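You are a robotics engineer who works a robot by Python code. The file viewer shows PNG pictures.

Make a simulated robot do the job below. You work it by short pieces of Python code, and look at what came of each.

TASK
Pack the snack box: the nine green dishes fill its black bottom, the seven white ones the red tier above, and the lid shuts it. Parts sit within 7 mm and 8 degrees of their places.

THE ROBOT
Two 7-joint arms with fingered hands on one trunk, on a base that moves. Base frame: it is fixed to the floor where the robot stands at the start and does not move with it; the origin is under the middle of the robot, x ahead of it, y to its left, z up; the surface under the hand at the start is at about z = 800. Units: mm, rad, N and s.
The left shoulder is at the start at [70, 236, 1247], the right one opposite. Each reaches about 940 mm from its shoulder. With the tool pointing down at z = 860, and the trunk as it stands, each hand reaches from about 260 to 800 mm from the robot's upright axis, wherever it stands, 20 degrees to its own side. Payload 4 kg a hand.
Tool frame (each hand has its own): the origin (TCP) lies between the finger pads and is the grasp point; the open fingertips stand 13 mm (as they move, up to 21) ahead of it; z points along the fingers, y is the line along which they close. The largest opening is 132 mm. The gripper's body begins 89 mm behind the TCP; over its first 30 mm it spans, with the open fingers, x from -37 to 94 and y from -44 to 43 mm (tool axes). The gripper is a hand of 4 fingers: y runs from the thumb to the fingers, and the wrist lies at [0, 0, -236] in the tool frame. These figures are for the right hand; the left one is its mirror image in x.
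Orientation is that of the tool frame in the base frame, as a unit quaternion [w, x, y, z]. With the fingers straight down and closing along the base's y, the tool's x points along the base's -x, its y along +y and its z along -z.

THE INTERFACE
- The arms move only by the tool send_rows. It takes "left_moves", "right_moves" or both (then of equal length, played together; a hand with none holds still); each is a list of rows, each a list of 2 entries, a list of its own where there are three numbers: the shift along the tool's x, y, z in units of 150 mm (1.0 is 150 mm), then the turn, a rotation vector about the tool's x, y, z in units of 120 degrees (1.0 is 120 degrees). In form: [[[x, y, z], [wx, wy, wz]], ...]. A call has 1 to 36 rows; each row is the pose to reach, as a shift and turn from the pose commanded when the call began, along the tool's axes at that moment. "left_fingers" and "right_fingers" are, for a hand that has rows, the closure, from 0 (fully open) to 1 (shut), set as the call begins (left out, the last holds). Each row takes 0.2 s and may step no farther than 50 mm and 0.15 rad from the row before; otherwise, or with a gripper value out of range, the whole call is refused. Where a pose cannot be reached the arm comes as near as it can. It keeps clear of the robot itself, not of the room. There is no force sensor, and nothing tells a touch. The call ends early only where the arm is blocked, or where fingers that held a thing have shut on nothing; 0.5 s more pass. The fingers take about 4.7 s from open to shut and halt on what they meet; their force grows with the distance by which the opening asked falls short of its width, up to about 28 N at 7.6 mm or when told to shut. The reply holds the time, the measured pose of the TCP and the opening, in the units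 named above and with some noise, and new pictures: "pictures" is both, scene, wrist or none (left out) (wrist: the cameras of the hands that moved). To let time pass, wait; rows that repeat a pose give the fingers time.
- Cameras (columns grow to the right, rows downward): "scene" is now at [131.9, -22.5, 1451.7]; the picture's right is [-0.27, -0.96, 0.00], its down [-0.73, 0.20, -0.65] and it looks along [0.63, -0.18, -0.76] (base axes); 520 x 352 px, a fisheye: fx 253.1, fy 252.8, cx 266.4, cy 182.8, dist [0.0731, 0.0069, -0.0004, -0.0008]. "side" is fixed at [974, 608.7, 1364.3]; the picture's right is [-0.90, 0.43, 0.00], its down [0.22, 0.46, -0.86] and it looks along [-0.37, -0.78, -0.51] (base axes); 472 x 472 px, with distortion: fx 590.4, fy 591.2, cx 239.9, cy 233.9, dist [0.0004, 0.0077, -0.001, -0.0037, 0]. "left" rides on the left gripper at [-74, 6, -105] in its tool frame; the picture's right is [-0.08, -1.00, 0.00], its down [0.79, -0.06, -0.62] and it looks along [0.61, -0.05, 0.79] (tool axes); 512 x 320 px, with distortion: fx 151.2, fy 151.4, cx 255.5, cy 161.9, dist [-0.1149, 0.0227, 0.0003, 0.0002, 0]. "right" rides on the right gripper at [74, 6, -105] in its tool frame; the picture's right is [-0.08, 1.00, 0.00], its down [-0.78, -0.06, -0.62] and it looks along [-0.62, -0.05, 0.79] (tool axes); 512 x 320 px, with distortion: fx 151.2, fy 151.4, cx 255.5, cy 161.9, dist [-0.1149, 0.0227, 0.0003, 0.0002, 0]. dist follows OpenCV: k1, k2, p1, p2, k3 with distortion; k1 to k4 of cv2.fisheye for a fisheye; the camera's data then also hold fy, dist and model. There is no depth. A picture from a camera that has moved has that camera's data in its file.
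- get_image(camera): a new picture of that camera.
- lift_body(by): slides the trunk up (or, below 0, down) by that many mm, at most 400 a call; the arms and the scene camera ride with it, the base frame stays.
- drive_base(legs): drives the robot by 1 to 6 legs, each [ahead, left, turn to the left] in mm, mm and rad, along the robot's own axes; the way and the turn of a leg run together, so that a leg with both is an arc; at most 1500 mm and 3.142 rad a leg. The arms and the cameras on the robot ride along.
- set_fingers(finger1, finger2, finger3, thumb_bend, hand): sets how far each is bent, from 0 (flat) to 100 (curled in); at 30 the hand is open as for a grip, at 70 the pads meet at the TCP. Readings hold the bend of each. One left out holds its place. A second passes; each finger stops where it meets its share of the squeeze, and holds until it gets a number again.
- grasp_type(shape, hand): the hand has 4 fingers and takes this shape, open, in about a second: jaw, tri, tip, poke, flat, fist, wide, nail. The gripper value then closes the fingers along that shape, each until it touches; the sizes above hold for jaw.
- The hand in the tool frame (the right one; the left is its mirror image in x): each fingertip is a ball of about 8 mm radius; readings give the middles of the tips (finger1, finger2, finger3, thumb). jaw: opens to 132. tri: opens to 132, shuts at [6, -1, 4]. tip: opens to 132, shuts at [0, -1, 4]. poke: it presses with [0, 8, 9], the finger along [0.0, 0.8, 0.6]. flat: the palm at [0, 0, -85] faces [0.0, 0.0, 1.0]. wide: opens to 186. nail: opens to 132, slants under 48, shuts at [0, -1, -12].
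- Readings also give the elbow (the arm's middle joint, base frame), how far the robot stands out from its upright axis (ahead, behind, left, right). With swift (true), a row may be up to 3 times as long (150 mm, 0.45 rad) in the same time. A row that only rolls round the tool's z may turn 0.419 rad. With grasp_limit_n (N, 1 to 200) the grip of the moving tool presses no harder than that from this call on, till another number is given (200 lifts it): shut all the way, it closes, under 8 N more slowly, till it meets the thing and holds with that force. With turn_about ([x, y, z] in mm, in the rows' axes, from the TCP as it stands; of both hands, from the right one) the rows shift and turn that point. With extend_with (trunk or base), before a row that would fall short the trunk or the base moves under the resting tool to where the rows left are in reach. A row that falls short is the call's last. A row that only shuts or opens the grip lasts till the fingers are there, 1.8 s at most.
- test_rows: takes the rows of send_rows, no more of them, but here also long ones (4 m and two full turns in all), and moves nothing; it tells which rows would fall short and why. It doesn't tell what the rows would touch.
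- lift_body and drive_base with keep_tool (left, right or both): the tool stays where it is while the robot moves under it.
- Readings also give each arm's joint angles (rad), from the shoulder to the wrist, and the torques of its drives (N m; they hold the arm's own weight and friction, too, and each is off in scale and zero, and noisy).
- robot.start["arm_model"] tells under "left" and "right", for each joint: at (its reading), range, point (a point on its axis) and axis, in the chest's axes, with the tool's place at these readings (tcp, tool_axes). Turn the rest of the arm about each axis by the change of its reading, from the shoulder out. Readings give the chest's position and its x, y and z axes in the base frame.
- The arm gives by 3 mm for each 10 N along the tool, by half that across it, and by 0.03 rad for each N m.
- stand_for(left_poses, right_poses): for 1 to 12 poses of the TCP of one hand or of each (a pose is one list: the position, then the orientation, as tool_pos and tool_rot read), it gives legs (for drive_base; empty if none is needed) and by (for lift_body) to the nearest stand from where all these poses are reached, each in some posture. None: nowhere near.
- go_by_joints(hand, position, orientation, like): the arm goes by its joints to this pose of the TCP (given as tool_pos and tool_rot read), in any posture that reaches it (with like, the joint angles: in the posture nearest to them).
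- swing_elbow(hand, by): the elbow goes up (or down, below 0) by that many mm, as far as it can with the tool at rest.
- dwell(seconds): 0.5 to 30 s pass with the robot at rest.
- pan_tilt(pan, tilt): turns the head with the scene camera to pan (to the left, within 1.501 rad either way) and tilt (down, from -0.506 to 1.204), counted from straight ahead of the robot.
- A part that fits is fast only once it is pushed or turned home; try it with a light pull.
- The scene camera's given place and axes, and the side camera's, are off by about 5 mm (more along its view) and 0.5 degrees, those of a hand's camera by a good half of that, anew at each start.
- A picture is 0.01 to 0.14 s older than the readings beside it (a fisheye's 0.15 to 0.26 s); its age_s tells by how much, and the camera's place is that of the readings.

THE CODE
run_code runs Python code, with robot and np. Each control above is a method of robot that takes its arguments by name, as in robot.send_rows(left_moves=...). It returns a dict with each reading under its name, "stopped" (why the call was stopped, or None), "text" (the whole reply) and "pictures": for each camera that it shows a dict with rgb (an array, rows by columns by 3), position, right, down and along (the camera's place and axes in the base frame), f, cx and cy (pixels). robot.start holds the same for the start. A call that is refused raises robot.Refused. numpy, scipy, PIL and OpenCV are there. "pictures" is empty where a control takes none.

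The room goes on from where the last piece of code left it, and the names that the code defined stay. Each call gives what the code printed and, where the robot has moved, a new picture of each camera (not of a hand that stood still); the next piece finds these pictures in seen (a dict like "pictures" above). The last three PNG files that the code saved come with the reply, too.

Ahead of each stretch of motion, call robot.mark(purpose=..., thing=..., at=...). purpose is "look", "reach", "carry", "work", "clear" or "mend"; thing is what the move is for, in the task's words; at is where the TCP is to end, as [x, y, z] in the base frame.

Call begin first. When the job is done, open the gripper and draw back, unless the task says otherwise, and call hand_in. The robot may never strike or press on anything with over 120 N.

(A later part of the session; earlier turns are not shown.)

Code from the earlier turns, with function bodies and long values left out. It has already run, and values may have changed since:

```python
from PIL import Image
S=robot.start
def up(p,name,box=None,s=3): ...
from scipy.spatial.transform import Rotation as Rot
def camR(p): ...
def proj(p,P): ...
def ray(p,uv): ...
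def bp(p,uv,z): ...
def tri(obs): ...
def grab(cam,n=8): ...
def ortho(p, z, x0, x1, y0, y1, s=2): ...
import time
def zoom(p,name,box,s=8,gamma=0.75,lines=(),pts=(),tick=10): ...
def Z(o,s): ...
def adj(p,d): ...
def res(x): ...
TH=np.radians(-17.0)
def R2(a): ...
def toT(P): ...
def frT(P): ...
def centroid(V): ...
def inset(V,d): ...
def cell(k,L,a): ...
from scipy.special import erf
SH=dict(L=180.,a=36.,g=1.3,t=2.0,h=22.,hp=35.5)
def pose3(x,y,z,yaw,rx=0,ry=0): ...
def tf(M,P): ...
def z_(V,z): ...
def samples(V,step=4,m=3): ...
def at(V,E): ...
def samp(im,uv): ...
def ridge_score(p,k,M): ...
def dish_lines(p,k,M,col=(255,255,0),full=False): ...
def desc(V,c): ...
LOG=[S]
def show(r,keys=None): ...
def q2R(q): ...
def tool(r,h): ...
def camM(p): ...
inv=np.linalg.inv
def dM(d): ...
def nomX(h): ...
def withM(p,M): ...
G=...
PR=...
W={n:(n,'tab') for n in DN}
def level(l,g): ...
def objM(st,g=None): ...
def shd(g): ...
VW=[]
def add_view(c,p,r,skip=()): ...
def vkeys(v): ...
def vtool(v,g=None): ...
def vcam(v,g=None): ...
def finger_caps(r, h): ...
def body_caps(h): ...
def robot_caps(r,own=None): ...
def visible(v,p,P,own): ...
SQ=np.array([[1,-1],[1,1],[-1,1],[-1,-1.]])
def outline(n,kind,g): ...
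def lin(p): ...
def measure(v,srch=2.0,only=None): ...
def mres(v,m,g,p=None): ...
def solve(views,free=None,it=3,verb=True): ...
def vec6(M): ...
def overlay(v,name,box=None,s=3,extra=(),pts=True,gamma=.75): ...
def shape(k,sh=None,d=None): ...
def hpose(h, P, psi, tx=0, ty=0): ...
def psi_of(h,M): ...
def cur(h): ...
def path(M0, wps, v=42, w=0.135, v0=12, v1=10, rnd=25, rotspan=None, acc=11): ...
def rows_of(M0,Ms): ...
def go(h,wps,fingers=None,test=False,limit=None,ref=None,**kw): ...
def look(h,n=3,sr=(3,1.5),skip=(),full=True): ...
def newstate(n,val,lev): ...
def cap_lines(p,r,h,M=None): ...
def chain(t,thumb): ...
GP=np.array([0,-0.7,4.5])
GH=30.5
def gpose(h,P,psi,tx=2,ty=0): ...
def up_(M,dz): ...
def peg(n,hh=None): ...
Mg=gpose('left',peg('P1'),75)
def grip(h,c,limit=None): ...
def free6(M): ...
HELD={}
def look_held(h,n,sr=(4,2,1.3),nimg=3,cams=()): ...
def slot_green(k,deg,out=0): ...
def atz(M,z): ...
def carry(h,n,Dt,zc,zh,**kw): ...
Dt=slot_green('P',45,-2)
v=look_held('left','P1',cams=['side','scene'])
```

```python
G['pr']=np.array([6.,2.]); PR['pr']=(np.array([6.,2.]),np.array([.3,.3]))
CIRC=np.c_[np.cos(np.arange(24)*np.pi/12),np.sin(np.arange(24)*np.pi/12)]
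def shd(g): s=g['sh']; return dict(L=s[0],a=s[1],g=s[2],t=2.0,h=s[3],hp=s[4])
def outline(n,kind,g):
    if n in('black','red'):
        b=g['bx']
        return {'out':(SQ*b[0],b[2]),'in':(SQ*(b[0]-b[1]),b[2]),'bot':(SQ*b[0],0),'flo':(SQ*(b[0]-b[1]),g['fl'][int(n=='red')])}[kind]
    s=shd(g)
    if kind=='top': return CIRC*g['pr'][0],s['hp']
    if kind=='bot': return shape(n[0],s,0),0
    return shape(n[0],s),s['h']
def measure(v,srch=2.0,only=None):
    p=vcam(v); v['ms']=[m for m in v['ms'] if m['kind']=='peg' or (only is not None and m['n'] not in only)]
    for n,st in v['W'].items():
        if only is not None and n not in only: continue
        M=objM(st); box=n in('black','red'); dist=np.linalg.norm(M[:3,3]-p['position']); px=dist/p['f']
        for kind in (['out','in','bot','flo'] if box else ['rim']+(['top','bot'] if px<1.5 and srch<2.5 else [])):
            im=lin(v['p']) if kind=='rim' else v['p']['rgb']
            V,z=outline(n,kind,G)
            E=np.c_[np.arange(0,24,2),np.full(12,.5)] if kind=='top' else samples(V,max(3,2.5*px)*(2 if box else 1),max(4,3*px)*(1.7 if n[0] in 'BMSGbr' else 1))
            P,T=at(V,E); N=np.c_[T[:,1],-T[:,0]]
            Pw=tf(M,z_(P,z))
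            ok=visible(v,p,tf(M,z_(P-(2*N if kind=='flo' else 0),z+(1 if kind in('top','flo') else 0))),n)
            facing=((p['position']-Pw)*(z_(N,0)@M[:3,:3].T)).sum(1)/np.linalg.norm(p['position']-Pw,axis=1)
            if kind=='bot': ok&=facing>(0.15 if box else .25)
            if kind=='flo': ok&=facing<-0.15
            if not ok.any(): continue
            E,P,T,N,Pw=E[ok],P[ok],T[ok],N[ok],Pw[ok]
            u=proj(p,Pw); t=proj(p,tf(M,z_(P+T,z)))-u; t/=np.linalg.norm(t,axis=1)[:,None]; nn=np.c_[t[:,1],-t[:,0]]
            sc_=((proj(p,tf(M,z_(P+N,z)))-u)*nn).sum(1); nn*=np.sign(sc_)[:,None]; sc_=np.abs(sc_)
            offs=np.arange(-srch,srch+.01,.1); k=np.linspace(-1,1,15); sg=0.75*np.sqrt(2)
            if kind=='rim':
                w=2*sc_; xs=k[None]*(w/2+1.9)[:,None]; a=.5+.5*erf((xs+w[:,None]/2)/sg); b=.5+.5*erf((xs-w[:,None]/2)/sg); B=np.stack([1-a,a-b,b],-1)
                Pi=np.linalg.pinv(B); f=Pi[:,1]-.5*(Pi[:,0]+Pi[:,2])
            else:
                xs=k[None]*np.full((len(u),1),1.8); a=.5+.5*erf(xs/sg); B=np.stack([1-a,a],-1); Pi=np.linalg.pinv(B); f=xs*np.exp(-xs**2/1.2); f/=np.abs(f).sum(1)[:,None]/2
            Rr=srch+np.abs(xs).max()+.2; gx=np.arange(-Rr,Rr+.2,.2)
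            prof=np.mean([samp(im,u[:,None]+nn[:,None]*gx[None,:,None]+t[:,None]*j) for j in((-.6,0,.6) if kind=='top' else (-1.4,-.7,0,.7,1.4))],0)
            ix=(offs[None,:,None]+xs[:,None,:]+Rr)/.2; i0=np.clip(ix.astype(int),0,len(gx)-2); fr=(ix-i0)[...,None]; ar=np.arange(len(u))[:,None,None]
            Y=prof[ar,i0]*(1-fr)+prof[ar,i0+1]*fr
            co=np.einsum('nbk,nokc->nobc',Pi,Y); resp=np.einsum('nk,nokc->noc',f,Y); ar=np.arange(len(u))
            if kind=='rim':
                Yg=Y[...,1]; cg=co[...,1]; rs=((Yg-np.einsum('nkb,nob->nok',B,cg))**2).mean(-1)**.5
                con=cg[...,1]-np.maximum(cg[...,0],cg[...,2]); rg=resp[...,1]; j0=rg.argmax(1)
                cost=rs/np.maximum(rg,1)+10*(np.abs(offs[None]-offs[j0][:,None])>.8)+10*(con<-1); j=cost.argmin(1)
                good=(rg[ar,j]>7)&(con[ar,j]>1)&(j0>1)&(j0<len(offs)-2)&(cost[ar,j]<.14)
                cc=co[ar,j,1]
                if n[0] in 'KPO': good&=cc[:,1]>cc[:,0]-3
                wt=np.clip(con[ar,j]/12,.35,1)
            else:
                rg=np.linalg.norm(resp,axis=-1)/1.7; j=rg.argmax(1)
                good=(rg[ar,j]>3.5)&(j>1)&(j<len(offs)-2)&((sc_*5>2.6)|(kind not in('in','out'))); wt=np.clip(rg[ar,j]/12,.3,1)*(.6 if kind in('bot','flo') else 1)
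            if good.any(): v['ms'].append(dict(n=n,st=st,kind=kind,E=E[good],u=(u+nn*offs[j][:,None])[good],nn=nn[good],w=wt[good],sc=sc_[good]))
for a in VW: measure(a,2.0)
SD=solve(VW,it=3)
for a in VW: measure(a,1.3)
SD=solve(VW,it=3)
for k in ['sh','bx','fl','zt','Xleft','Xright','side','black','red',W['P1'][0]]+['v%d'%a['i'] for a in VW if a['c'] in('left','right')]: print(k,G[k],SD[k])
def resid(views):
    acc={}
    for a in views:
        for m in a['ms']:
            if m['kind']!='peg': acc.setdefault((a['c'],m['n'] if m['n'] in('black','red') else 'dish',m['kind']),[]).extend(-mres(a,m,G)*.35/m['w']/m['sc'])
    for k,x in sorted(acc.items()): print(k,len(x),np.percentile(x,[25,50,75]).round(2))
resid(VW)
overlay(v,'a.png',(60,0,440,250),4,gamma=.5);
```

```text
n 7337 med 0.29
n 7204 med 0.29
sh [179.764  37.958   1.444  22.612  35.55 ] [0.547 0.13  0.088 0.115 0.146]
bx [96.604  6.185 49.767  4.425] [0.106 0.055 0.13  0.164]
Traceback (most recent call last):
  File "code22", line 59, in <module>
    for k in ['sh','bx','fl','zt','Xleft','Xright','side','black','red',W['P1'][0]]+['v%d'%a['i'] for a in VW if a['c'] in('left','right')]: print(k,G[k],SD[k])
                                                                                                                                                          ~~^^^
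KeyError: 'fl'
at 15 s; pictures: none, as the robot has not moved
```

```python
def solve(views,free=None,it=3,verb=True):
    keys=[]
    def mk(v,m):
        ks=vkeys(v)+[m['st'][0],'zt']+(['bx'] if m['n'] in('black','red') else ['ld'] if m['n']=='lid' else ['sh']+(['fl','bx'] if m['st'][1] in('blk','red') else []))
        if m['kind']=='flo': ks.append('fl')
        if m['kind']=='top': ks.append('pr')
        return [k for k in ks if free is None or k in free]
    for v in views:
        for m in v['ms']: keys+=[k for k in mk(v,m) if k not in keys]
    o=np.cumsum([0]+[len(G[k]) for k in keys]); I={k:np.arange(o[i],o[i+1]) for i,k in enumerate(keys)}
    for _ in range(it):
        A=np.eye(o[-1])*1e-4; b=np.zeros(o[-1]); allr=[]
        for k in keys:
            if k in PR: A[I[k],I[k]]+=1/PR[k][1]**2; b[I[k]]+=(G[k]-PR[k][0])/PR[k][1]**2
            elif len(G[k])==3: A[I[k],I[k]]+=[.01,.01,30]
        for v in views:
            p=vcam(v); vk=vkeys(v); pc={}
            for m in v['ms']:
                ks=mk(v,m)
                if not ks: continue
                r0=mres(v,m,G,p); J=[]
                for k in ks:
                    for j in range(len(G[k])):
                        old=G[k]; G[k]=old.copy(); G[k][j]+=1e-5
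                        if k in vk and (k,j) not in pc: pc[k,j]=vcam(v)
                        J.append((mres(v,m,G,pc.get((k,j),p))-r0)/1e-5); G[k]=old
                J=np.array(J).T; w=1/(1+(r0/1.2)**2)*min(1,(6 if m['kind']=='top' else 16)/len(r0)); ii=np.concatenate([I[k] for k in ks])
                A[np.ix_(ii,ii)]+=J.T@(J*w[:,None]); b[ii]+=J.T@(w*r0); allr+=list(r0)
        dx=-np.linalg.solve(A,b)
        for k in keys: G[k]=G[k]+dx[I[k]]
    SH.update(shd(G)); sd_=np.sqrt(np.diag(inv(A)))
    if verb: print('n',len(allr),'med',np.median(np.abs(allr)).round(2))
    return {k:sd_[I[k]] for k in keys}
t=time.time()
for sr in (2,1.3):
    for a in VW: measure(a,sr)
    SD=solve(VW,it=2)
print(time.time()-t)
for k in ['sh','pr','bx','fl','zt','Xleft','Xright','side','black','red',W['P1'][0]]+['v%d'%a['i'] for a in VW if a['c'] in('left','right')]: print(k,G[k],SD[k])
def resid(views):
    acc={}
    for a in views:
        for m in a['ms']:
            if m['kind']!='peg': acc.setdefault((a['c'],m['n'] if m['n'] in('black','red') else 'dish',m['kind']),[]).extend(-mres(a,m,G)*.35/m['w']/m['sc'])
    for k,x in sorted(acc.items()): print(k,len(x),np.percentile(x,[25,50,75]).round(2))
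resid(VW)
overlay(v,'a.png',(60,0,440,250),4,gamma=.5);
```

```text
n 7337 med 0.29
n 7200 med 0.28
16.17626643180847
sh [179.745  37.966   1.453  22.704  36.183] [0.493 0.117 0.079 0.11  0.151]
pr [5.358 2.   ] [0.073 0.3  ]
bx [96.487  6.189 49.941  4.155] [0.103 0.048 0.124 0.156]
fl [5.718 6.683] [0.548 0.282]
zt [800.023] [0.439]
Xleft [ 3.439  1.901 -3.172 -0.    -0.001 -0.003] [0.29  0.381 0.46  0.001 0.001 0.001]
Xright [-0.074 -1.775 -4.233  0.002 -0.     0.003] [0.681 0.705 0.69  0.002 0.002 0.002]
side [-3.545  3.251  0.34   0.001  0.007 -0.001] [0.757 0.503 0.893 0.    0.001 0.001]
black [ 609.726 -178.974   -0.296] [0.322 0.319 0.001]
red [867.942  61.65   -0.296] [0.268 0.285 0.001]
P1_3 [ 675.162 -141.134  857.022    0.478    0.007   -0.004] [0.449 0.376 0.516 0.007 0.008 0.012]
v2 [-0.394  0.085 -0.283 -0.    -0.002  0.   ] [0.304 0.293 0.318 0.001 0.001 0.001]
v3 [ 0.07  -0.035 -0.122 -0.001  0.001  0.001] [0.312 0.313 0.308 0.001 0.001 0.001]
v5 [-0.037  0.225 -0.8    0.002  0.002  0.001] [0.291 0.277 0.24  0.001 0.001 0.001]
v6 [-0.016  0.038  0.091  0.001 -0.001 -0.001] [0.312 0.311 0.307 0.001 0.001 0.001]
v7 [-0.12  -0.562  0.4   -0.001 -0.003  0.001] [0.209 0.204 0.208 0.001 0.001 0.001]
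v10 [ 0.388  0.277  0.078 -0.001  0.001 -0.   ] [0.202 0.198 0.193 0.001 0.001 0.001]
v11 [ 0.647  0.2    0.653 -0.001  0.001 -0.   ] [0.226 0.205 0.197 0.001 0.001 0.001]
v13 [-0.496 -0.27  -0.098  0.001  0.    -0.001] [0.297 0.301 0.182 0.001 0.001 0.001]
('left', 'black', 'bot') 34 [0.05 0.33 0.68]
('left', 'black', 'flo') 2 [-0.76 -0.19  0.39]
('left', 'black', 'in') 40 [-0.14 -0.05  0.02]
('left', 'black', 'out') 30 [-0.29 -0.09  0.02]
('left', 'dish', 'bot') 45 [-0.42 -0.28 -0.19]
('left', 'dish', 'rim') 1206 [-0.23 -0.01  0.19]
('left', 'dish', 'top') 44 [-0.35  0.02  0.35]
('left', 'red', 'bot') 82 [-0.22 -0.14  0.05]
('left', 'red', 'flo') 72 [-1.08 -0.81  0.06]
('left', 'red', 'in') 109 [-0.26 -0.1   0.08]
('left', 'red', 'out') 114 [-0.14  0.09  0.48]
('right', 'black', 'bot') 25 [-0.38  0.07  0.53]
('right', 'black', 'flo') 20 [0.74 1.1  1.34]
('right', 'black', 'in') 13 [0.04 0.14 0.24]
('right', 'black', 'out') 6 [-0.65 -0.51 -0.3 ]
('right', 'dish', 'rim') 444 [-0.23 -0.01  0.29]
('right', 'red', 'bot') 10 [0.34 0.73 1.06]
('right', 'red', 'flo') 5 [-1.59 -1.15 -1.14]
('scene', 'black', 'bot') 49 [-0.02  0.01  0.03]
('scene', 'black', 'flo') 55 [-0.3   0.64  0.9 ]
('scene', 'dish', 'rim') 1203 [-0.28  0.04  0.49]
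('scene', 'red', 'bot') 73 [-0.11  0.05  0.53]
('scene', 'red', 'flo') 51 [-0.09  0.62  1.14]
('side', 'black', 'bot') 44 [0.65 0.87 1.14]
('side', 'black', 'flo') 4 [-1.53 -1.43 -1.25]
('side', 'black', 'in') 96 [-0.42 -0.11  0.09]
('side', 'black', 'out') 32 [-0.72 -0.49 -0.31]
('side', 'dish', 'bot') 154 [-0.85 -0.31  0.21]
('side', 'dish', 'rim') 2151 [-0.19 -0.02  0.13]
('side', 'dish', 'top') 79 [-0.73 -0.23 -0.03]
('side', 'red', 'bot') 80 [0.27 0.27 0.44]
('side', 'red', 'flo') 104 [0.61 0.82 0.96]
('side', 'red', 'in') 308 [-0.1   0.14  0.3 ]
('side', 'red', 'out') 324 [-0.16 -0.02  0.1 ]
at 15 s; pictures: a.png
```

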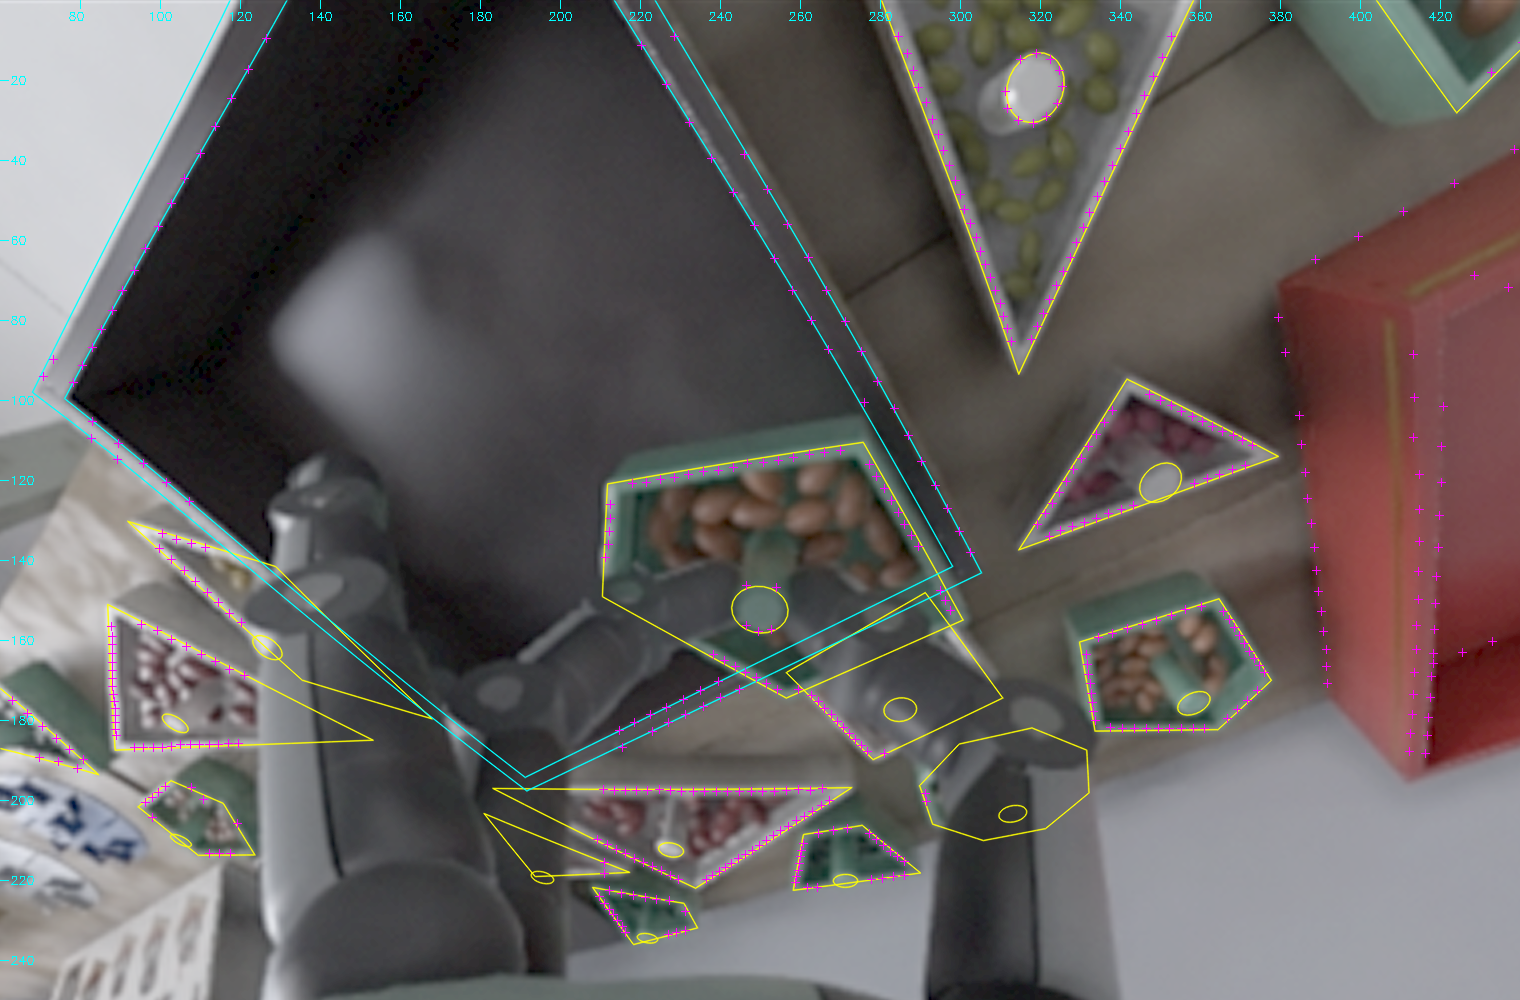

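```python
def rel_box(M,b='black'):
    v6=free6(inv(objM(W[b]))@M); return np.r_[v6[:3],np.degrees(v6[3])%360,np.degrees(v6[4:])].round(1)
HELD['left']=inv(vtool(v))@objM(W['P1'])
Dt=slot_green('P',45,0.3); print(rel_box(objM(W['P1'])),rel_box(Dt))
Hi=inv(HELD['left'])
r=go('left',[atz(Dt,830)@Hi,atz(Dt,805.5)@Hi],ref=vtool(v),v=14,v0=8,v1=4,rnd=8)
v=look_held('left','P1',cams=['side'])
print(rel_box(objM(W['P1'])))
overlay(v,'a.png',(60,0,440,250),4,gamma=.5); overlay(VW[-1],'b.png',(150,170,310,300),7,gamma=.6,pts=False);
```

```text
[51.6 55.3 57.  44.3  0.5 -0.1] [54.4 54.4  5.7 45.   0.   0. ]
8 rows; stopped None T [691.7  60.5 840.6] psi 142.5 err [-0.7 -1.2  1.9] [-0.01  0.05 -0.21] vs cmd [-1.3 -0.5  3.7] [-0.16  0.14 -0.08]
  width 8.4 tips [[-23.1, 86.9, 0.5], [0.0, 11.9, 5.3], [22.4, 86.1, 1.0], [-0.1, -11.6, 3.4]] q [1.656, 0.169, -1.972, 1.759, -1.131, 0.038, 0.922]
held P1 T [689.1  61.7 807.3] yaw 46.2 tilt [ 1.5 -0.7] sd [0.23 0.46 0.48] [0.48 0.65 0.59] | change in hand [-0.1  0.3  0.7] [ 0.9 -1.3  1.2] peg in tool [-1.6  2.4  2.1] dv [-0.836 -1.177  0.82   0.001 -0.    -0.001]
[53.8 54.5  7.3 46.1  1.6 -0.2]
at 17 s; pictures: scene, left, side, a.png, b.png
```

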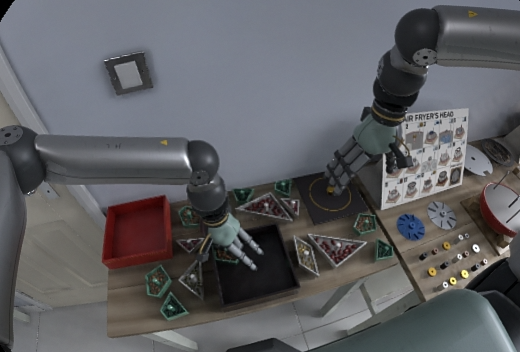

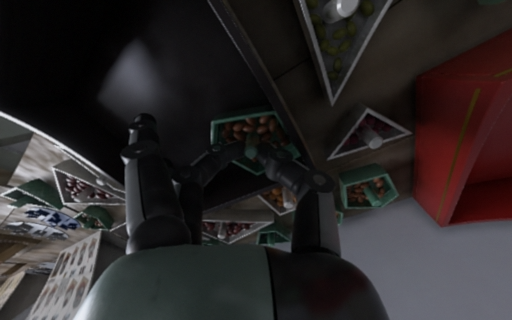

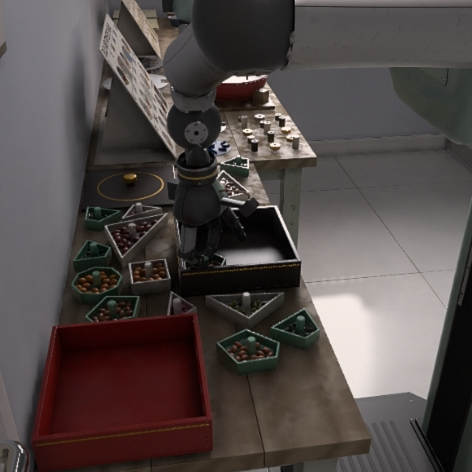

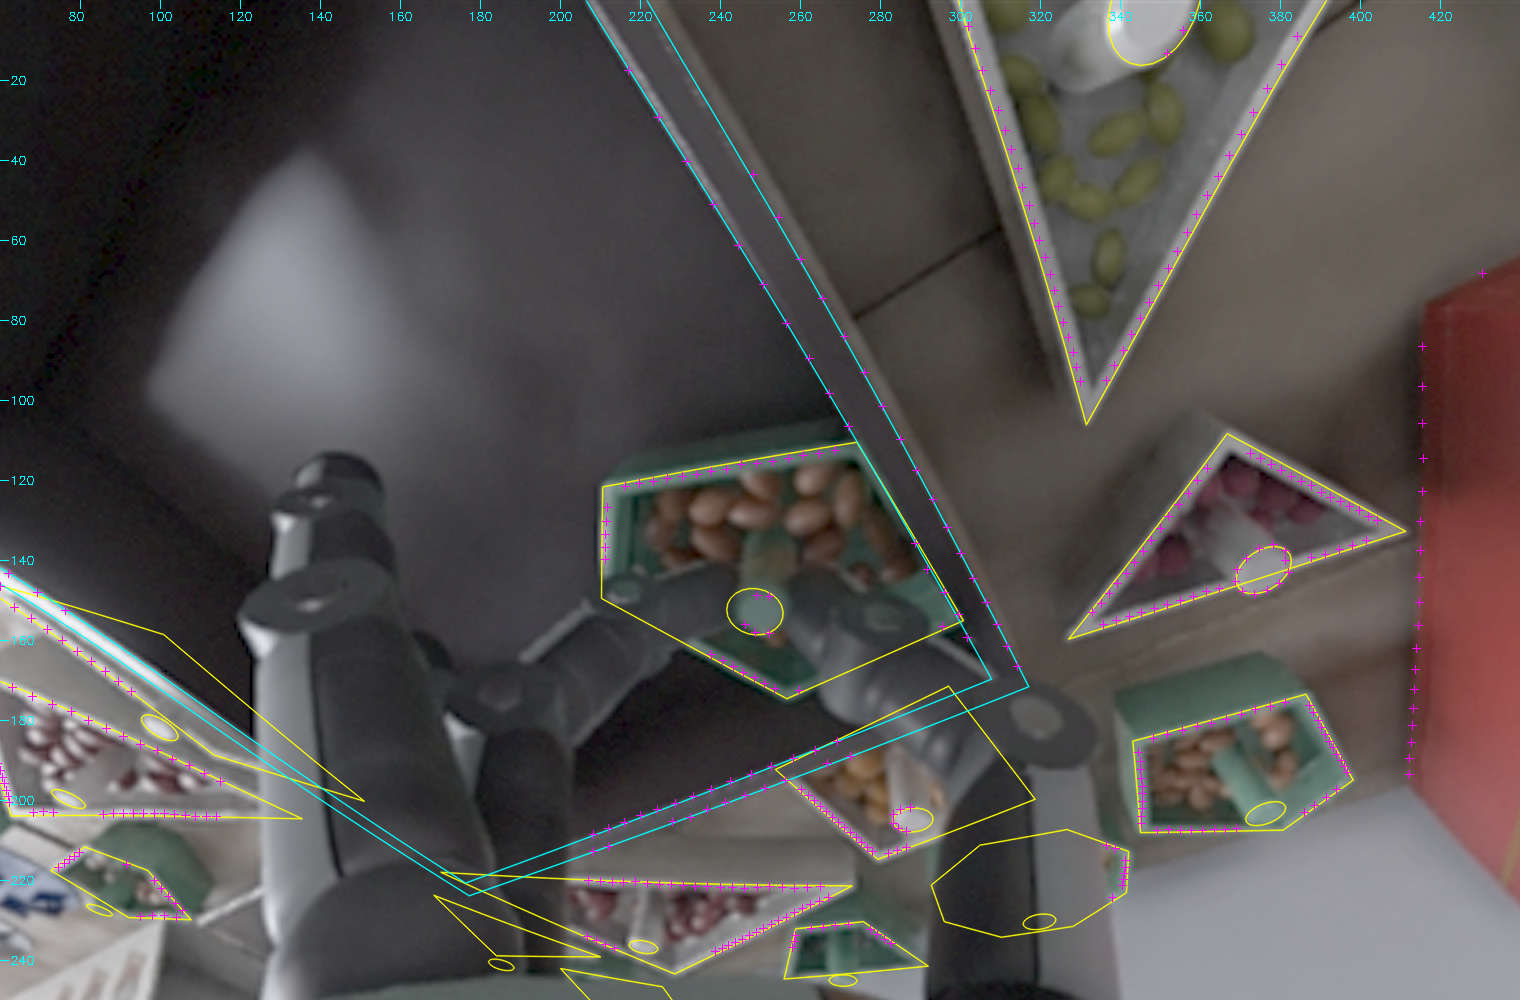

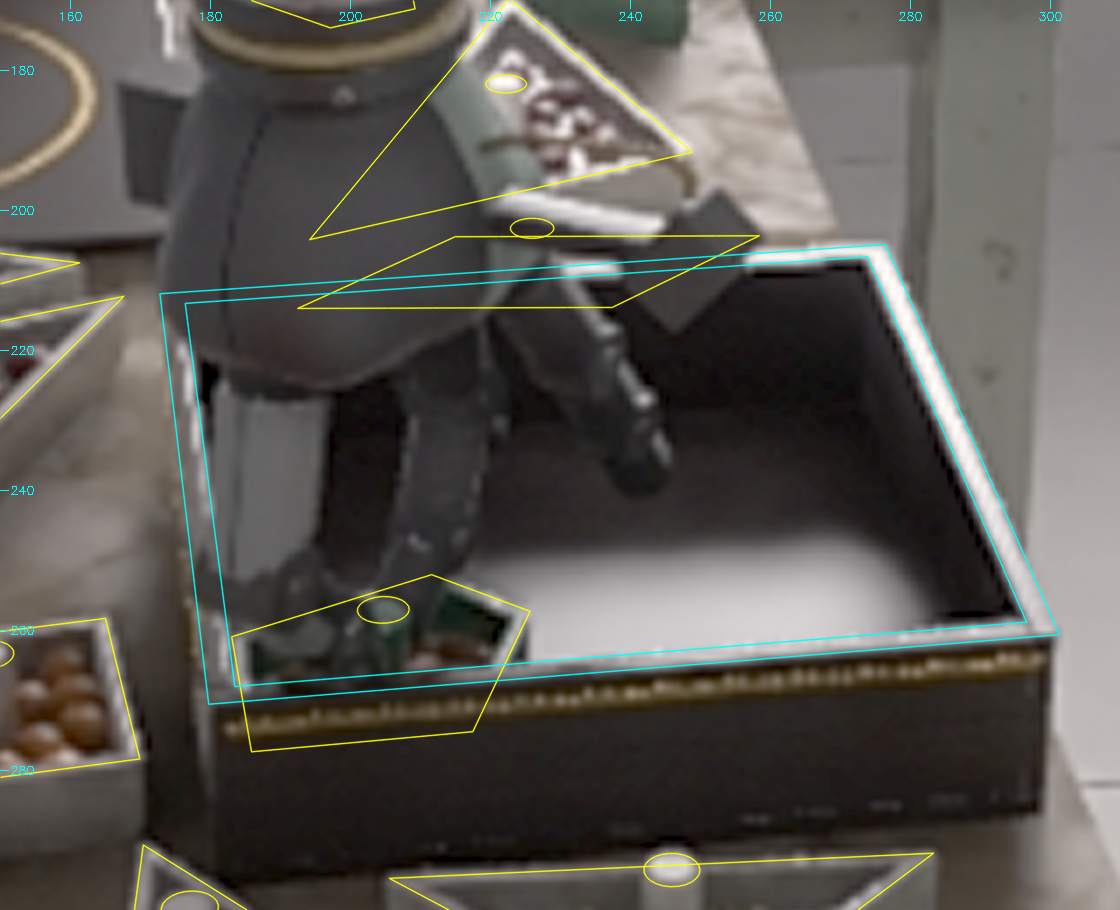

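```python
for r in LOG[-4:]: print(r['left_joint torques'],r['chest position'])
robot.mark(purpose='clear',thing='green dish',at=up_(cur('left'),50)[:3,3].round().tolist())
r=grip('left',0.83)
def look_placed(h,n,lev,cams=('side','scene'),sr=(3,1.8,1.3)):
    g=G[W[n][0]]; k=newstate(n,[g[0],g[1],g[3] if len(g)==6 else g[2]],lev)
    vs=[add_view(c,grab(c,3),LOG[-1]) for c in (h,)+tuple(cams)]
    for a in vs:
        if a['c']=='scene': G['v%d'%a['i']]=G['v9'].copy()
    for s_ in sr:
        for a in vs: measure(a,s_)
        sd=solve(vs,free=[k]+['v%d'%a['i'] for a in vs],it=3,verb=False)
    print('placed',n,rel_box(objM(W[n]),'red' if lev=='red' else 'black'),sd.get(k),'dv',G['v%d'%vs[0]['i']]); return vs[0]
v=look_placed('left','P1','blk')
for a in VW:
    if a['c'] in('left','right'): PR['v%d'%a['i']]=(np.zeros(6),np.r_[[.6]*3,[.002]*3])
SD=solve(VW,it=3)
for k in ['sh','bx','fl','Xleft','black',W['P1'][0]]+['v%d'%a['i'] for a in VW if a['c'] in('left',)]: print(k,G[k],SD[k])
print(rel_box(objM(W['P1'])))
overlay(v,'a.png',(60,0,440,250),4,gamma=.5);
```

```text
[9.87, 2.29, 5.68, 1.17, 0.22, -0.21, 0.1] [259.4, -7.0, 1243.6]
[10.2, 2.87, 6.26, 1.68, 0.08, -0.1, 0.21] [259.3, -6.9, 1243.6]
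[12.94, 3.95, 8.85, 0.19, 0.44, -0.09, 0.12] [259.9, -9.0, 1245.7]
[12.08, 2.94, 6.59, -0.55, 0.28, -0.2, -0.01] [259.2, -8.0, 1246.1]
grip None 18.5 23.0 [[-23.2, 103.3, -12.1], [-0.2, 19.1, 5.3], [23.0, 100.3, -9.7], [-0.3, -20.1, 2.8]] [691.4  62.2 838.8]
placed P1 [54.2 53.4  5.7 45.5  0.   0. ] [0.142 0.146 0.007] dv [ 0.324 -0.069  0.652  0.002  0.    -0.001]
n 10012 med 0.28
sh [179.983  38.022   1.503  22.861  36.453] [0.441 0.103 0.064 0.088 0.12 ]
bx [96.474  6.139 50.033  4.068] [0.125 0.038 0.107 0.11 ]
fl [6.396 6.843] [0.306 0.244]
Xleft [ 3.602  1.795 -3.097 -0.001 -0.001 -0.003] [0.351 0.411 0.487 0.001 0.001 0.001]
black [ 609.588 -179.016   -0.296] [0.399 0.394 0.002]
P1_5 [ 677.077 -143.319    0.499] [0.367 0.406 0.007]
v2 [-0.764  0.193 -0.77  -0.001 -0.001  0.001] [0.465 0.444 0.482 0.001 0.002 0.001]
v5 [-0.084  0.264 -1.177  0.002  0.002  0.001] [0.437 0.416 0.329 0.001 0.001 0.001]
v7 [ 0.073 -0.512  0.382 -0.001 -0.003  0.001] [0.303 0.303 0.271 0.001 0.001 0.001]
v10 [ 0.564  0.376 -0.051 -0.001  0.001 -0.   ] [0.292 0.29  0.254 0.001 0.001 0.001]
v11 [ 1.022  0.239  0.608 -0.001  0.001 -0.001] [0.315 0.296 0.259 0.001 0.001 0.001]
v13 [-0.492  0.029 -0.323  0.     0.    -0.001] [0.321 0.322 0.235 0.001 0.001 0.001]
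v16 [-0.766 -0.927  0.682 -0.    -0.    -0.001] [0.321 0.322 0.238 0.001 0.001 0.001]
v18 [ 0.413  0.198  0.505  0.001  0.    -0.001] [0.321 0.323 0.239 0.001 0.001 0.001]
[54.1 53.8  6.4 45.5  0.   0. ]
at 18 s; pictures: scene, left, side, a.png
```

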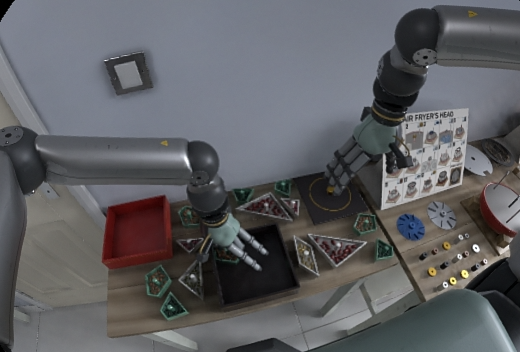

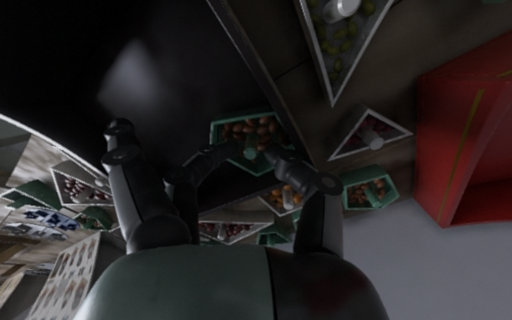

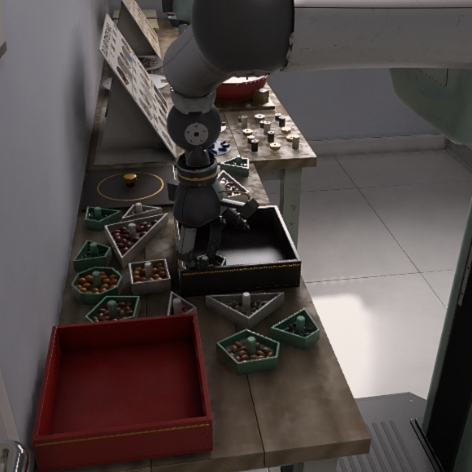

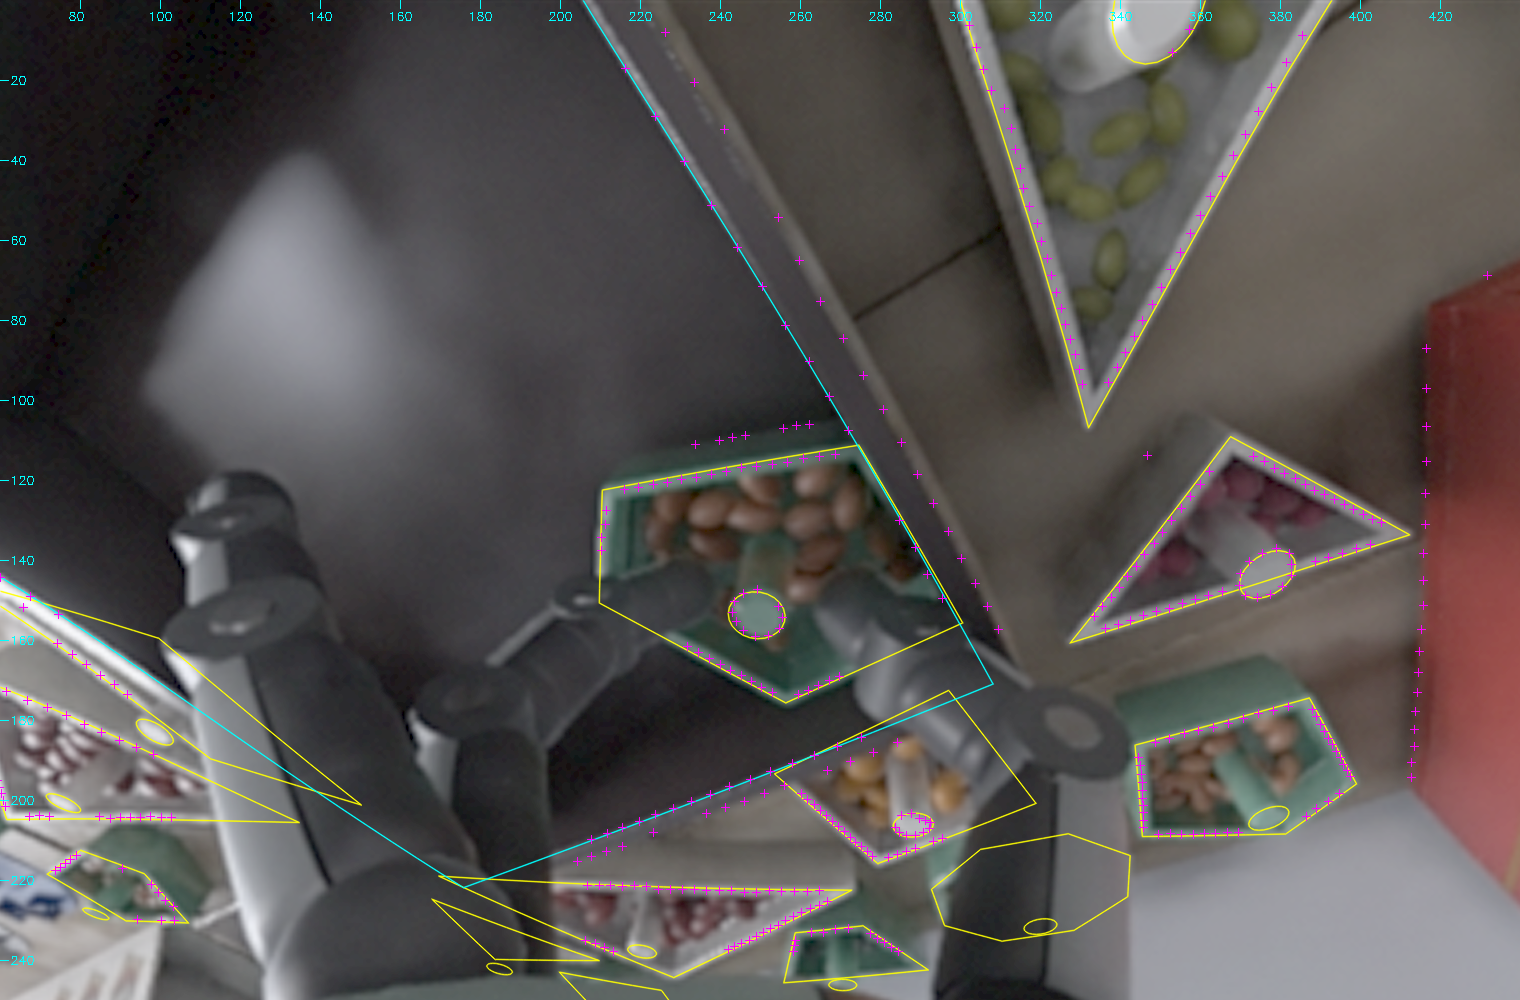

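```python
TIPS={'open':[[23,101,-10],[0,19.5,5.2],[-23,101,-10],[0,-21.5,3.8]],'mid':[[23,94,-4.5],[0,14,5.3],[-23,94,-4.5],[0,-15,3.4]],'shut':[[23,86,1],[0,12,5.3],[-23,86,1],[0,-12.2,2.8]]}
def hand_spheres(h,tips):
    Sx=[]
    for j,(a,b,q) in enumerate(finger_caps({h+'_fingertips':tips},h)+body_caps(h)):
        if j<9 and j%3==2: q=7.6
        for c in np.linspace(a,b,max(2,int(np.linalg.norm(b-a)/q*3))): Sx.append([*c,q,j])
    return np.array(Sx)
HS={(h,k):hand_spheres(h,t) for h in['left','right'] for k,t in TIPS.items()}
def poly_sd(V,Q):
    A=V; B=np.roll(V,-1,0); E=B-A; d=Q[:,None]-A[None]; t=np.clip((d*E).sum(-1)/(E*E).sum(-1),0,1)
    dist=np.linalg.norm(d-t[...,None]*E,axis=-1).min(1); ins=((d*np.c_[-E[:,1],E[:,0]]).sum(-1)>0).all(1); return np.where(ins,-dist,dist)
def sd2(a,b): return np.hypot(np.maximum(a,0),np.maximum(b,0))+np.minimum(np.maximum(a,b),0)
def clearance(Sx,M,world,own=None):
    C=tf(M,Sx[:,:3]); out=[((920-toT(C)[:,0]-Sx[:,3])/2,'wall'),(C[:,2]-800-Sx[:,3],'table')]
    for n,O in world.items():
        if n==own or np.linalg.norm(O[:2,3]-M[:2,3])>260: continue
        Q=tf(inv(O),C)
        if n in('black','red'): d=sd2(np.abs(poly_sd(SQ*93.5,Q[:,:2]))-3,Q[:,2]-50)
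        elif n=='lid': d=np.minimum(sd2(poly_sd(SQ*96.5,Q[:,:2]),Q[:,2]-6),sd2(np.hypot(Q[:,0],Q[:,1])-15,Q[:,2]-28))
        else: d=np.minimum(sd2(poly_sd(shape(n[0],d=0),Q[:,:2]),Q[:,2]-23),sd2(np.hypot(Q[:,0],Q[:,1])-6,Q[:,2]-36.5))
        out.append((d-Sx[:,3],n))
    d,n=min(out,key=lambda a:a[0].min()); return round(float(d.min()),1),n+':%d'%Sx[d.argmin(),4]
def world(): return {n:objM(st) for n,st in W.items()}
GP=np.array([-0.3,0.5,4.0])
def scan(h,n,Dt,wd,txs=(6,10),psis=range(60,301,15),ty=0,states=('open','mid','shut')):
    D0_=wd[n]; Sx=np.concatenate([HS[h,k] for k in states]); rot=(np.degrees(free6(inv(D0_)@Dt)[3]))
    print(h,n,'rot',round(rot))
    for tx in txs:
        o=[]
        for ps in psis:
            M=gpose(h,tf(D0_,[0,0,GH]),ps,tx,ty); a=clearance(Sx,M,wd,n); b=clearance(Sx,Dt@inv(D0_)@M,wd,n)
            if min(a[0],b[0])>0.5: o.append('%d>%d: %s %s|%s %s'%(ps,ps+rot,*a,*b))
        print('  tx',tx,';  '.join(o))
wd=world()
for h,n,deg in [('left','P2',315),('left','P3',135),('left','K1',270),('right','P4',225),('right','K4',90),('right','K3',180),('right','K2',0),('right','O',45)]:
    Dt=slot_green(n[0],deg); scan(h,n,Dt,wd,ty=12 if n in('K3','K2','O') else 0,txs=(6,10,13)); wd[n]=Dt
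```

```text
left P2 rot -27
  tx 6 75>48: 14.0 red:9|1.7 black:10
  tx 10 
  tx 13 180>153: 15.4 M:8|1.6 black:4
left P3 rot -81
  tx 6 120>38: 4.8 wall:12|1.5 black:4
  tx 10 210>128: 4.2 O:8|1.9 black:2
  tx 13 150>68: 1.4 wall:12|0.7 black:4;  195>113: 3.1 red:9|1.3 black:4;  210>128: 4.7 wall:2|1.7 black:10
left K1 rot -32
  tx 6 
  tx 10 
  tx 13 105>72: 16.8 table:11|0.8 P2:11;  270>237: 16.8 table:11|1.7 black:2;  285>252: 16.8 table:11|2.6 black:2;  300>267: 16.8 table:11|1.5 black:8
right P4 rot -66
  tx 6 
  tx 10 105>38: 17.9 table:11|1.8 black:2;  300>233: 7.7 K4:8|1.4 K1:11
  tx 13 90>23: 16.8 table:11|1.3 black:4;  105>38: 16.8 table:11|1.7 black:10;  300>233: 11.6 K4:8|0.7 K1:11
right K4 rot 32
  tx 6 
  tx 10 
  tx 13 
right K3 rot -67
  tx 6 
  tx 10 
  tx 13 
right K2 rot 16
  tx 6 
  tx 10 
  tx 13 195>210: 7.4 wall:14|1.6 black:10
right O rot 13
  tx 6 
  tx 10 180>193: 14.4 wall:8|2.0 black:2;  195>208: 13.0 wall:14|1.1 P3:2;  210>223: 10.8 wall:14|4.3 black:2
  tx 13 180>193: 14.4 wall:8|6.4 black:2;  195>208: 12.1 wall:14|4.6 P3:2;  210>223: 9.2 wall:14|6.9 P2:11;  225>238: 4.6 wall:12|0.6 black:2
at 18 s; pictures: none, as the robot has not moved
```

```python
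TIPS.update({'open':[[23,101,-10],[0,18,5.2],[-23,101,-10],[0,-19,3.3]],'hold':[[23,101,-10],[0,12.5,5.3],[-23,101,-10],[0,-13,3]]})
HS={(h,k):hand_spheres(h,t) for h in['left','right'] for k,t in TIPS.items()}
print('now',clearance(HS['left','open'],vtool(v),world(),'P1'))
def best(h,n,Dt,wd,txs=(2,5,8),tys=(0,),psis=range(60,301,5),states=('open','hold'),top=6):
    D0_=wd[n]; Sx=np.concatenate([HS[h,k] for k in states]); rot=(np.degrees(free6(inv(D0_)@Dt)[3])); o=[]
    for ps in psis:
        c=[]
        for tx in txs:
            for ty in tys:
                M=gpose(h,tf(D0_,[0,0,GH]),ps,tx,ty); a=clearance(Sx,M,wd,n); b=clearance(Sx,Dt@inv(D0_)@M,wd,n); c.append((min(a[0]-1,b[0]),ps,round(ps+rot),tx,ty,a,b))
        o.append(max(c))
    print(h,n,'rot',round(rot))
    for i,c in enumerate(o):
        if c[0]>1 and c[0]>=max(x[0] for x in o[max(0,i-3):i+4]): print('   ',c)
wd=world()
for h,n,deg in [('left','P2',315),('left','P3',135),('left','K1',270),('right','P4',225),('right','K4',90),('right','K3',180),('right','K2',0),('right','O',45)]:
    Dt=slot_green(n[0],deg); best(h,n,Dt,wd,tys=(6,12) if n in('K3','K2','O') else (0,)); wd[n]=Dt
```

```text
now (1.9, 'black:10')
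left P2 rot -27
    (5.2, 70, 43, 2, 0, (20.1, 'red:9'), (5.2, 'black:10'))
    (3.9, 165, 138, 8, 0, (14.3, 'M:2'), (3.9, 'black:4'))
    (3.1, 245, 218, 8, 0, (9.0, 'red:8'), (3.1, 'black:4'))
left P3 rot -81
    (4.0, 125, 44, 5, 0, (7.4, 'black:8'), (4.0, 'black:4'))
    (3.0, 210, 129, 8, 0, (4.0, 'wall:2'), (3.3, 'black:4'))
left K1 rot -32
    (4.1, 100, 68, 8, 0, (19.5, 'table:11'), (4.1, 'black:10'))
    (7.6, 285, 253, 8, 0, (19.5, 'table:11'), (7.6, 'P2:5'))
right P4 rot -66
    (4.1, 110, 44, 5, 0, (20.6, 'table:11'), (4.1, 'black:4'))
    (5.4, 200, 134, 2, 0, (17.4, 'B2:2'), (5.4, 'black:10'))
    (4.0, 290, 224, 5, 0, (9.1, 'K4:8'), (4.0, 'black:10'))
right K4 rot 32
    (1.2, 60, 92, 5, 0, (20.6, 'table:11'), (1.2, 'P3:11'))
    (4.2, 260, 292, 8, 0, (19.5, 'table:11'), (4.2, 'P1:11'))
right K3 rot -67
right K2 rot 16
    (4.3, 190, 206, 8, 12, (9.5, 'wall:14'), (4.3, 'P1:5'))
right O rot 13
    (11.1, 195, 208, 8, 12, (13.6, 'wall:14'), (11.1, 'black:2'))
at 18 s; pictures: none, as the robot has not moved
```

```python
AM=S['arm_model']
def chestM(r):
    M=np.eye(4); u,s_,vt=np.linalg.svd(np.array(r['chest axes']).T); M[:3,:3]=u@vt; M[:3,3]=r['chest position']; return M
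def fk(h,q,C=None):
    m=AM[h]; T=chestM(LOG[-1]) if C is None else C; pts=[];axs=[]
    for j in range(7):
        p=np.array(m['point'][j]); a=np.array(m['axis'][j]); a=a/np.linalg.norm(a); pts.append(tf(T,p)); axs.append(T[:3,:3]@a)
        E=np.eye(4); E[:3,:3]=Rot.from_rotvec(a*(q[j]-m['at'][j])).as_matrix(); E[:3,3]=p-E[:3,:3]@p; T=T@E
    M=np.eye(4); M[:3,:3]=np.array(m['tool_axes']).T; M[:3,3]=m['tcp']; return T@M,np.array(pts),np.array(axs)
M,pts,axs=fk('left',LOG[-1]['left_joint angles']); print(M[:3,3],LOG[-1]['left_tool_pos'],toT(pts).round())
a=zoom(VW[0]['p'],None,(185,0,245,60),10); b=zoom(VW[9]['p'],None,(98,42,158,102),10); Image.fromarray(np.hstack([a,b])).save('a.png')
wd=world()
for n,deg in [('P2',315),('P3',135),('K1',270),('P4',225),('K4',90)]: wd[n]=slot_green(n[0],deg)
Dt=slot_green('K',180); D0_=wd['K3']; Sx=np.concatenate([HS['right',k] for k in ('open','hold')]); o=[]
print(toT(D0_[:3,3]))
for ps in range(200,295,5):
    for tx in (-4,0,2,4,6,8):
        for ty in (-12,-8,-4,0,3,6,9,12,16):
            M=gpose('right',tf(D0_,[0,0,31.5]),ps,tx,ty); a=clearance(Sx,M,wd,'K3')
            if a[0]>0: b=clearance(Sx,Dt@inv(D0_)@M,wd,'K3'); o.append((min(a[0],b[0]),ps,tx,ty,a,b))
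for c in sorted(o)[::-1][:10]: print(c)
```

```text
[ 677.881 -140.753  839.971] [679.4, -142.7, 838.8] [[ 317.  231. 1246.]
 [ 317.  304. 1246.]
 [ 419.  322. 1255.]
 [ 664.  334. 1263.]
 [ 695.   76. 1155.]
 [ 696.   73. 1076.]
 [ 694.   71. 1021.]]
[ 871.696 -152.194  800.071]
(2.1, 225, 6, 9, (2.8, 'wall:9'), (2.1, 'black:2'))
(1.8, 225, 8, 9, (1.9, 'wall:12'), (1.8, 'black:10'))
(1.6, 230, 8, 16, (2.3, 'wall:9'), (1.6, 'black:10'))
(1.6, 230, 6, 12, (1.8, 'wall:9'), (1.6, 'black:2'))
(1.3, 230, 8, 12, (1.3, 'wall:9'), (3.2, 'black:10'))
(1.3, 220, 6, 6, (1.9, 'wall:12'), (1.3, 'black:10'))
(1.2, 225, 6, 12, (3.7, 'wall:9'), (1.2, 'black:2'))
(1.1, 225, 6, 6, (1.1, 'wall:12'), (3.2, 'black:2'))
(1.0, 230, 6, 9, (1.0, 'wall:9'), (2.5, 'black:2'))
(0.8, 230, 4, 6, (0.8, 'wall:9'), (1.0, 'black:2'))
at 18 s; pictures: a.png
```

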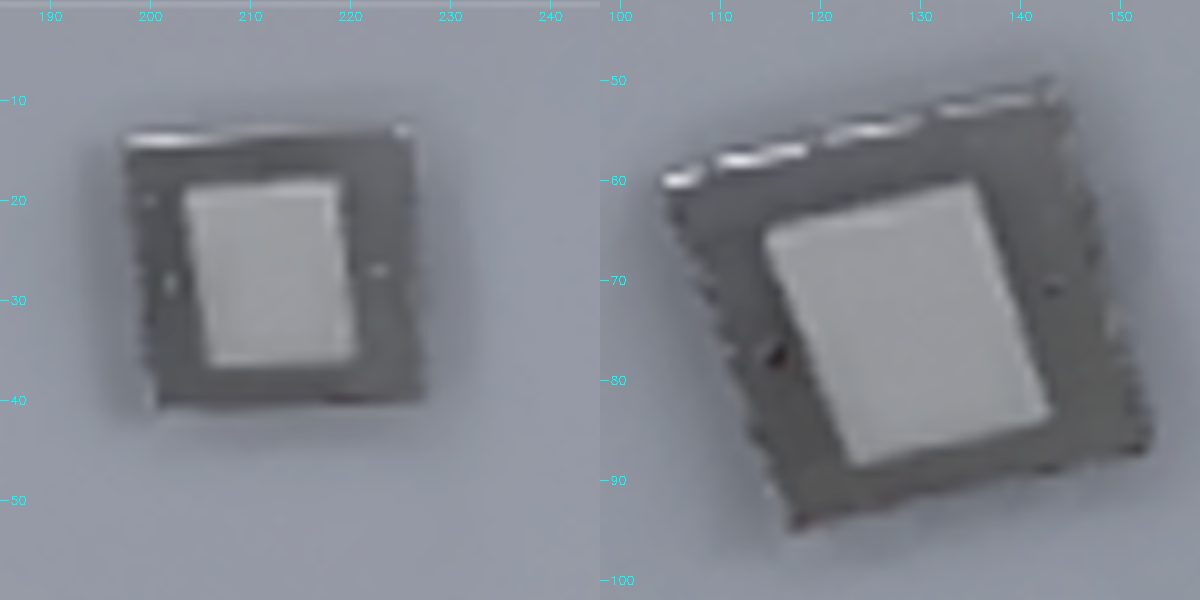

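```python
za,zb=Z((185,0),10),Z((38,42),10)
for a,b in [((157,410),(793,535)),((428,402),(1153,450)),((186,190),(763,232)),((357,357),(1053,415))]:
    X,e=tri([(vcam(VW[0]),np.array(za(*a))),(vcam(VW[9]),np.array(zb(*b)))]); print(toT(X),e)
def add_view(c,p,r,skip=()):
    i=len(VW); v=dict(i=i,c=c,p=p,r=r,W={k:a for k,a in W.items() if k not in skip},ms=[])
    if c!='side':
        G['v%d'%i]=G['v9'].copy() if c=='scene' else np.zeros(6); PR['v%d'%i]=(G['v%d'%i].copy(),np.r_[[3]*3,[.005]*3] if c=='scene' else np.r_[[.6]*3,[.002]*3])
    VW.append(v); return v
def vk(vs): return ['v%d'%a['i'] for a in vs]
def look(h,n,cams=(),sr=(3,1.8,1.3),extra=()):
    k=newstate(n,G[W[n][0]].copy(),W[n][1]); g0=G[k].copy(); PR[k]=(g0,np.array([.5,.5,.015]))
    vs=[add_view(c,grab(c,3),LOG[-1]) for c in (h,)+tuple(cams)]
    for s_ in sr:
        for a in vs: measure(a,s_)
        sd=solve(vs,free=[k]+vk(vs)+list(extra),it=3,verb=False)
    v=vs[0]; print('look',n,'pts',sum(len(m['u']) for m in v['ms'] if m['n']==n),'moved',(G[k]-g0)[:2].round(1),np.degrees(G[k]-g0)[2].round(1),'peg in tool',tf(inv(vtool(v)),peg(n)).round(1),'dv',G['v%d'%v['i']]); return v
def pathclear(h,Ms,wd,own=None,st='open'):
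    return min(clearance(HS[h,st],M,wd,own) for M in Ms)
def reach(h,n,psi,tx,ty=0,zc=895,hov=24,via=(),thing='green dish',fingers=None,**kw):
    GR[h]=(n,psi,tx,ty); Mg=gpose(h,peg(n),psi,tx,ty); M0=cur(h)
    wp=([atz(M0,zc)] if M0[2,3]<zc else [])+list(via)+[atz(Mg,zc),up_(Mg,hov)]; kw={**dict(v=38,v0=11,v1=9,rnd=24),**kw}
    Ms=path(M0,wp,**kw); t=robot.test_rows(**{h+'_moves':rows_of(M0,Ms)})['text']
    c=pathclear(h,path(M0,wp,**{**kw,'v':kw['v']/6,'w':.135/6})[1:],world()); print('path',c,t.split('\n')[0])
    assert t.startswith('every row') and c[0]>0.5
    robot.mark(purpose='reach',thing=thing,at=Mg[:3,3].round().tolist()); go(h,wp,fingers=fingers,**kw); return look(h,n)
def down(h,v):
    n,psi,tx,ty=GR[h]; Mg=gpose(h,peg(n),psi,tx,ty); print('clear',clearance(HS[h,'open'],Mg,world(),n))
    go(h,[up_(Mg,13),Mg],ref=vtool(v),v=12,v0=8,v1=5,rnd=6); return look(h,n)
GR={}; GH=31.
v=reach('left','P2',72,3)
overlay(v,'a.png',(100,20,400,240),4,gamma=.55);
```

```text
[ 910.12   231.107 1200.836] [array([0.1, 0. ]), array([-0.1, -0. ])]
[ 922.222  150.056 1196.223] [array([-0.1, -0. ]), array([ 0.2, -0. ])]
[ 914.83   215.602 1267.495] [array([-0.1, -0. ]), array([0.1, 0. ])]
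[ 911.085  167.659 1214.475] [array([0.2, 0. ]), array([-0.3,  0. ])]
path (3.2, 'P1:5') every row is in reach
15 rows; stopped None T [646.  258.9 858.6] psi 72.1 err [-1.6 -1.3 -0.4] [-0.06 -0.18  0.08] vs cmd [-2.3 -0.1  1. ] [-0.17  0.06 -0.  ]
  width 23.7 tips [[-22.7, 101.1, -10.6], [-0.2, 19.1, 5.3], [23.4, 103.7, -12.2], [0.2, -21.1, 2.9]] q [1.859, 0.644, -2.208, 2.171, -1.084, -0.014, -0.447]
look P2 pts 59 moved [ 0.  -0.2] 0.4 peg in tool [-2.1 -1.6 28. ] dv [-0.018  0.207 -0.493 -0.003  0.001  0.001]
at 22 s; pictures: scene, left, side, a.png
```

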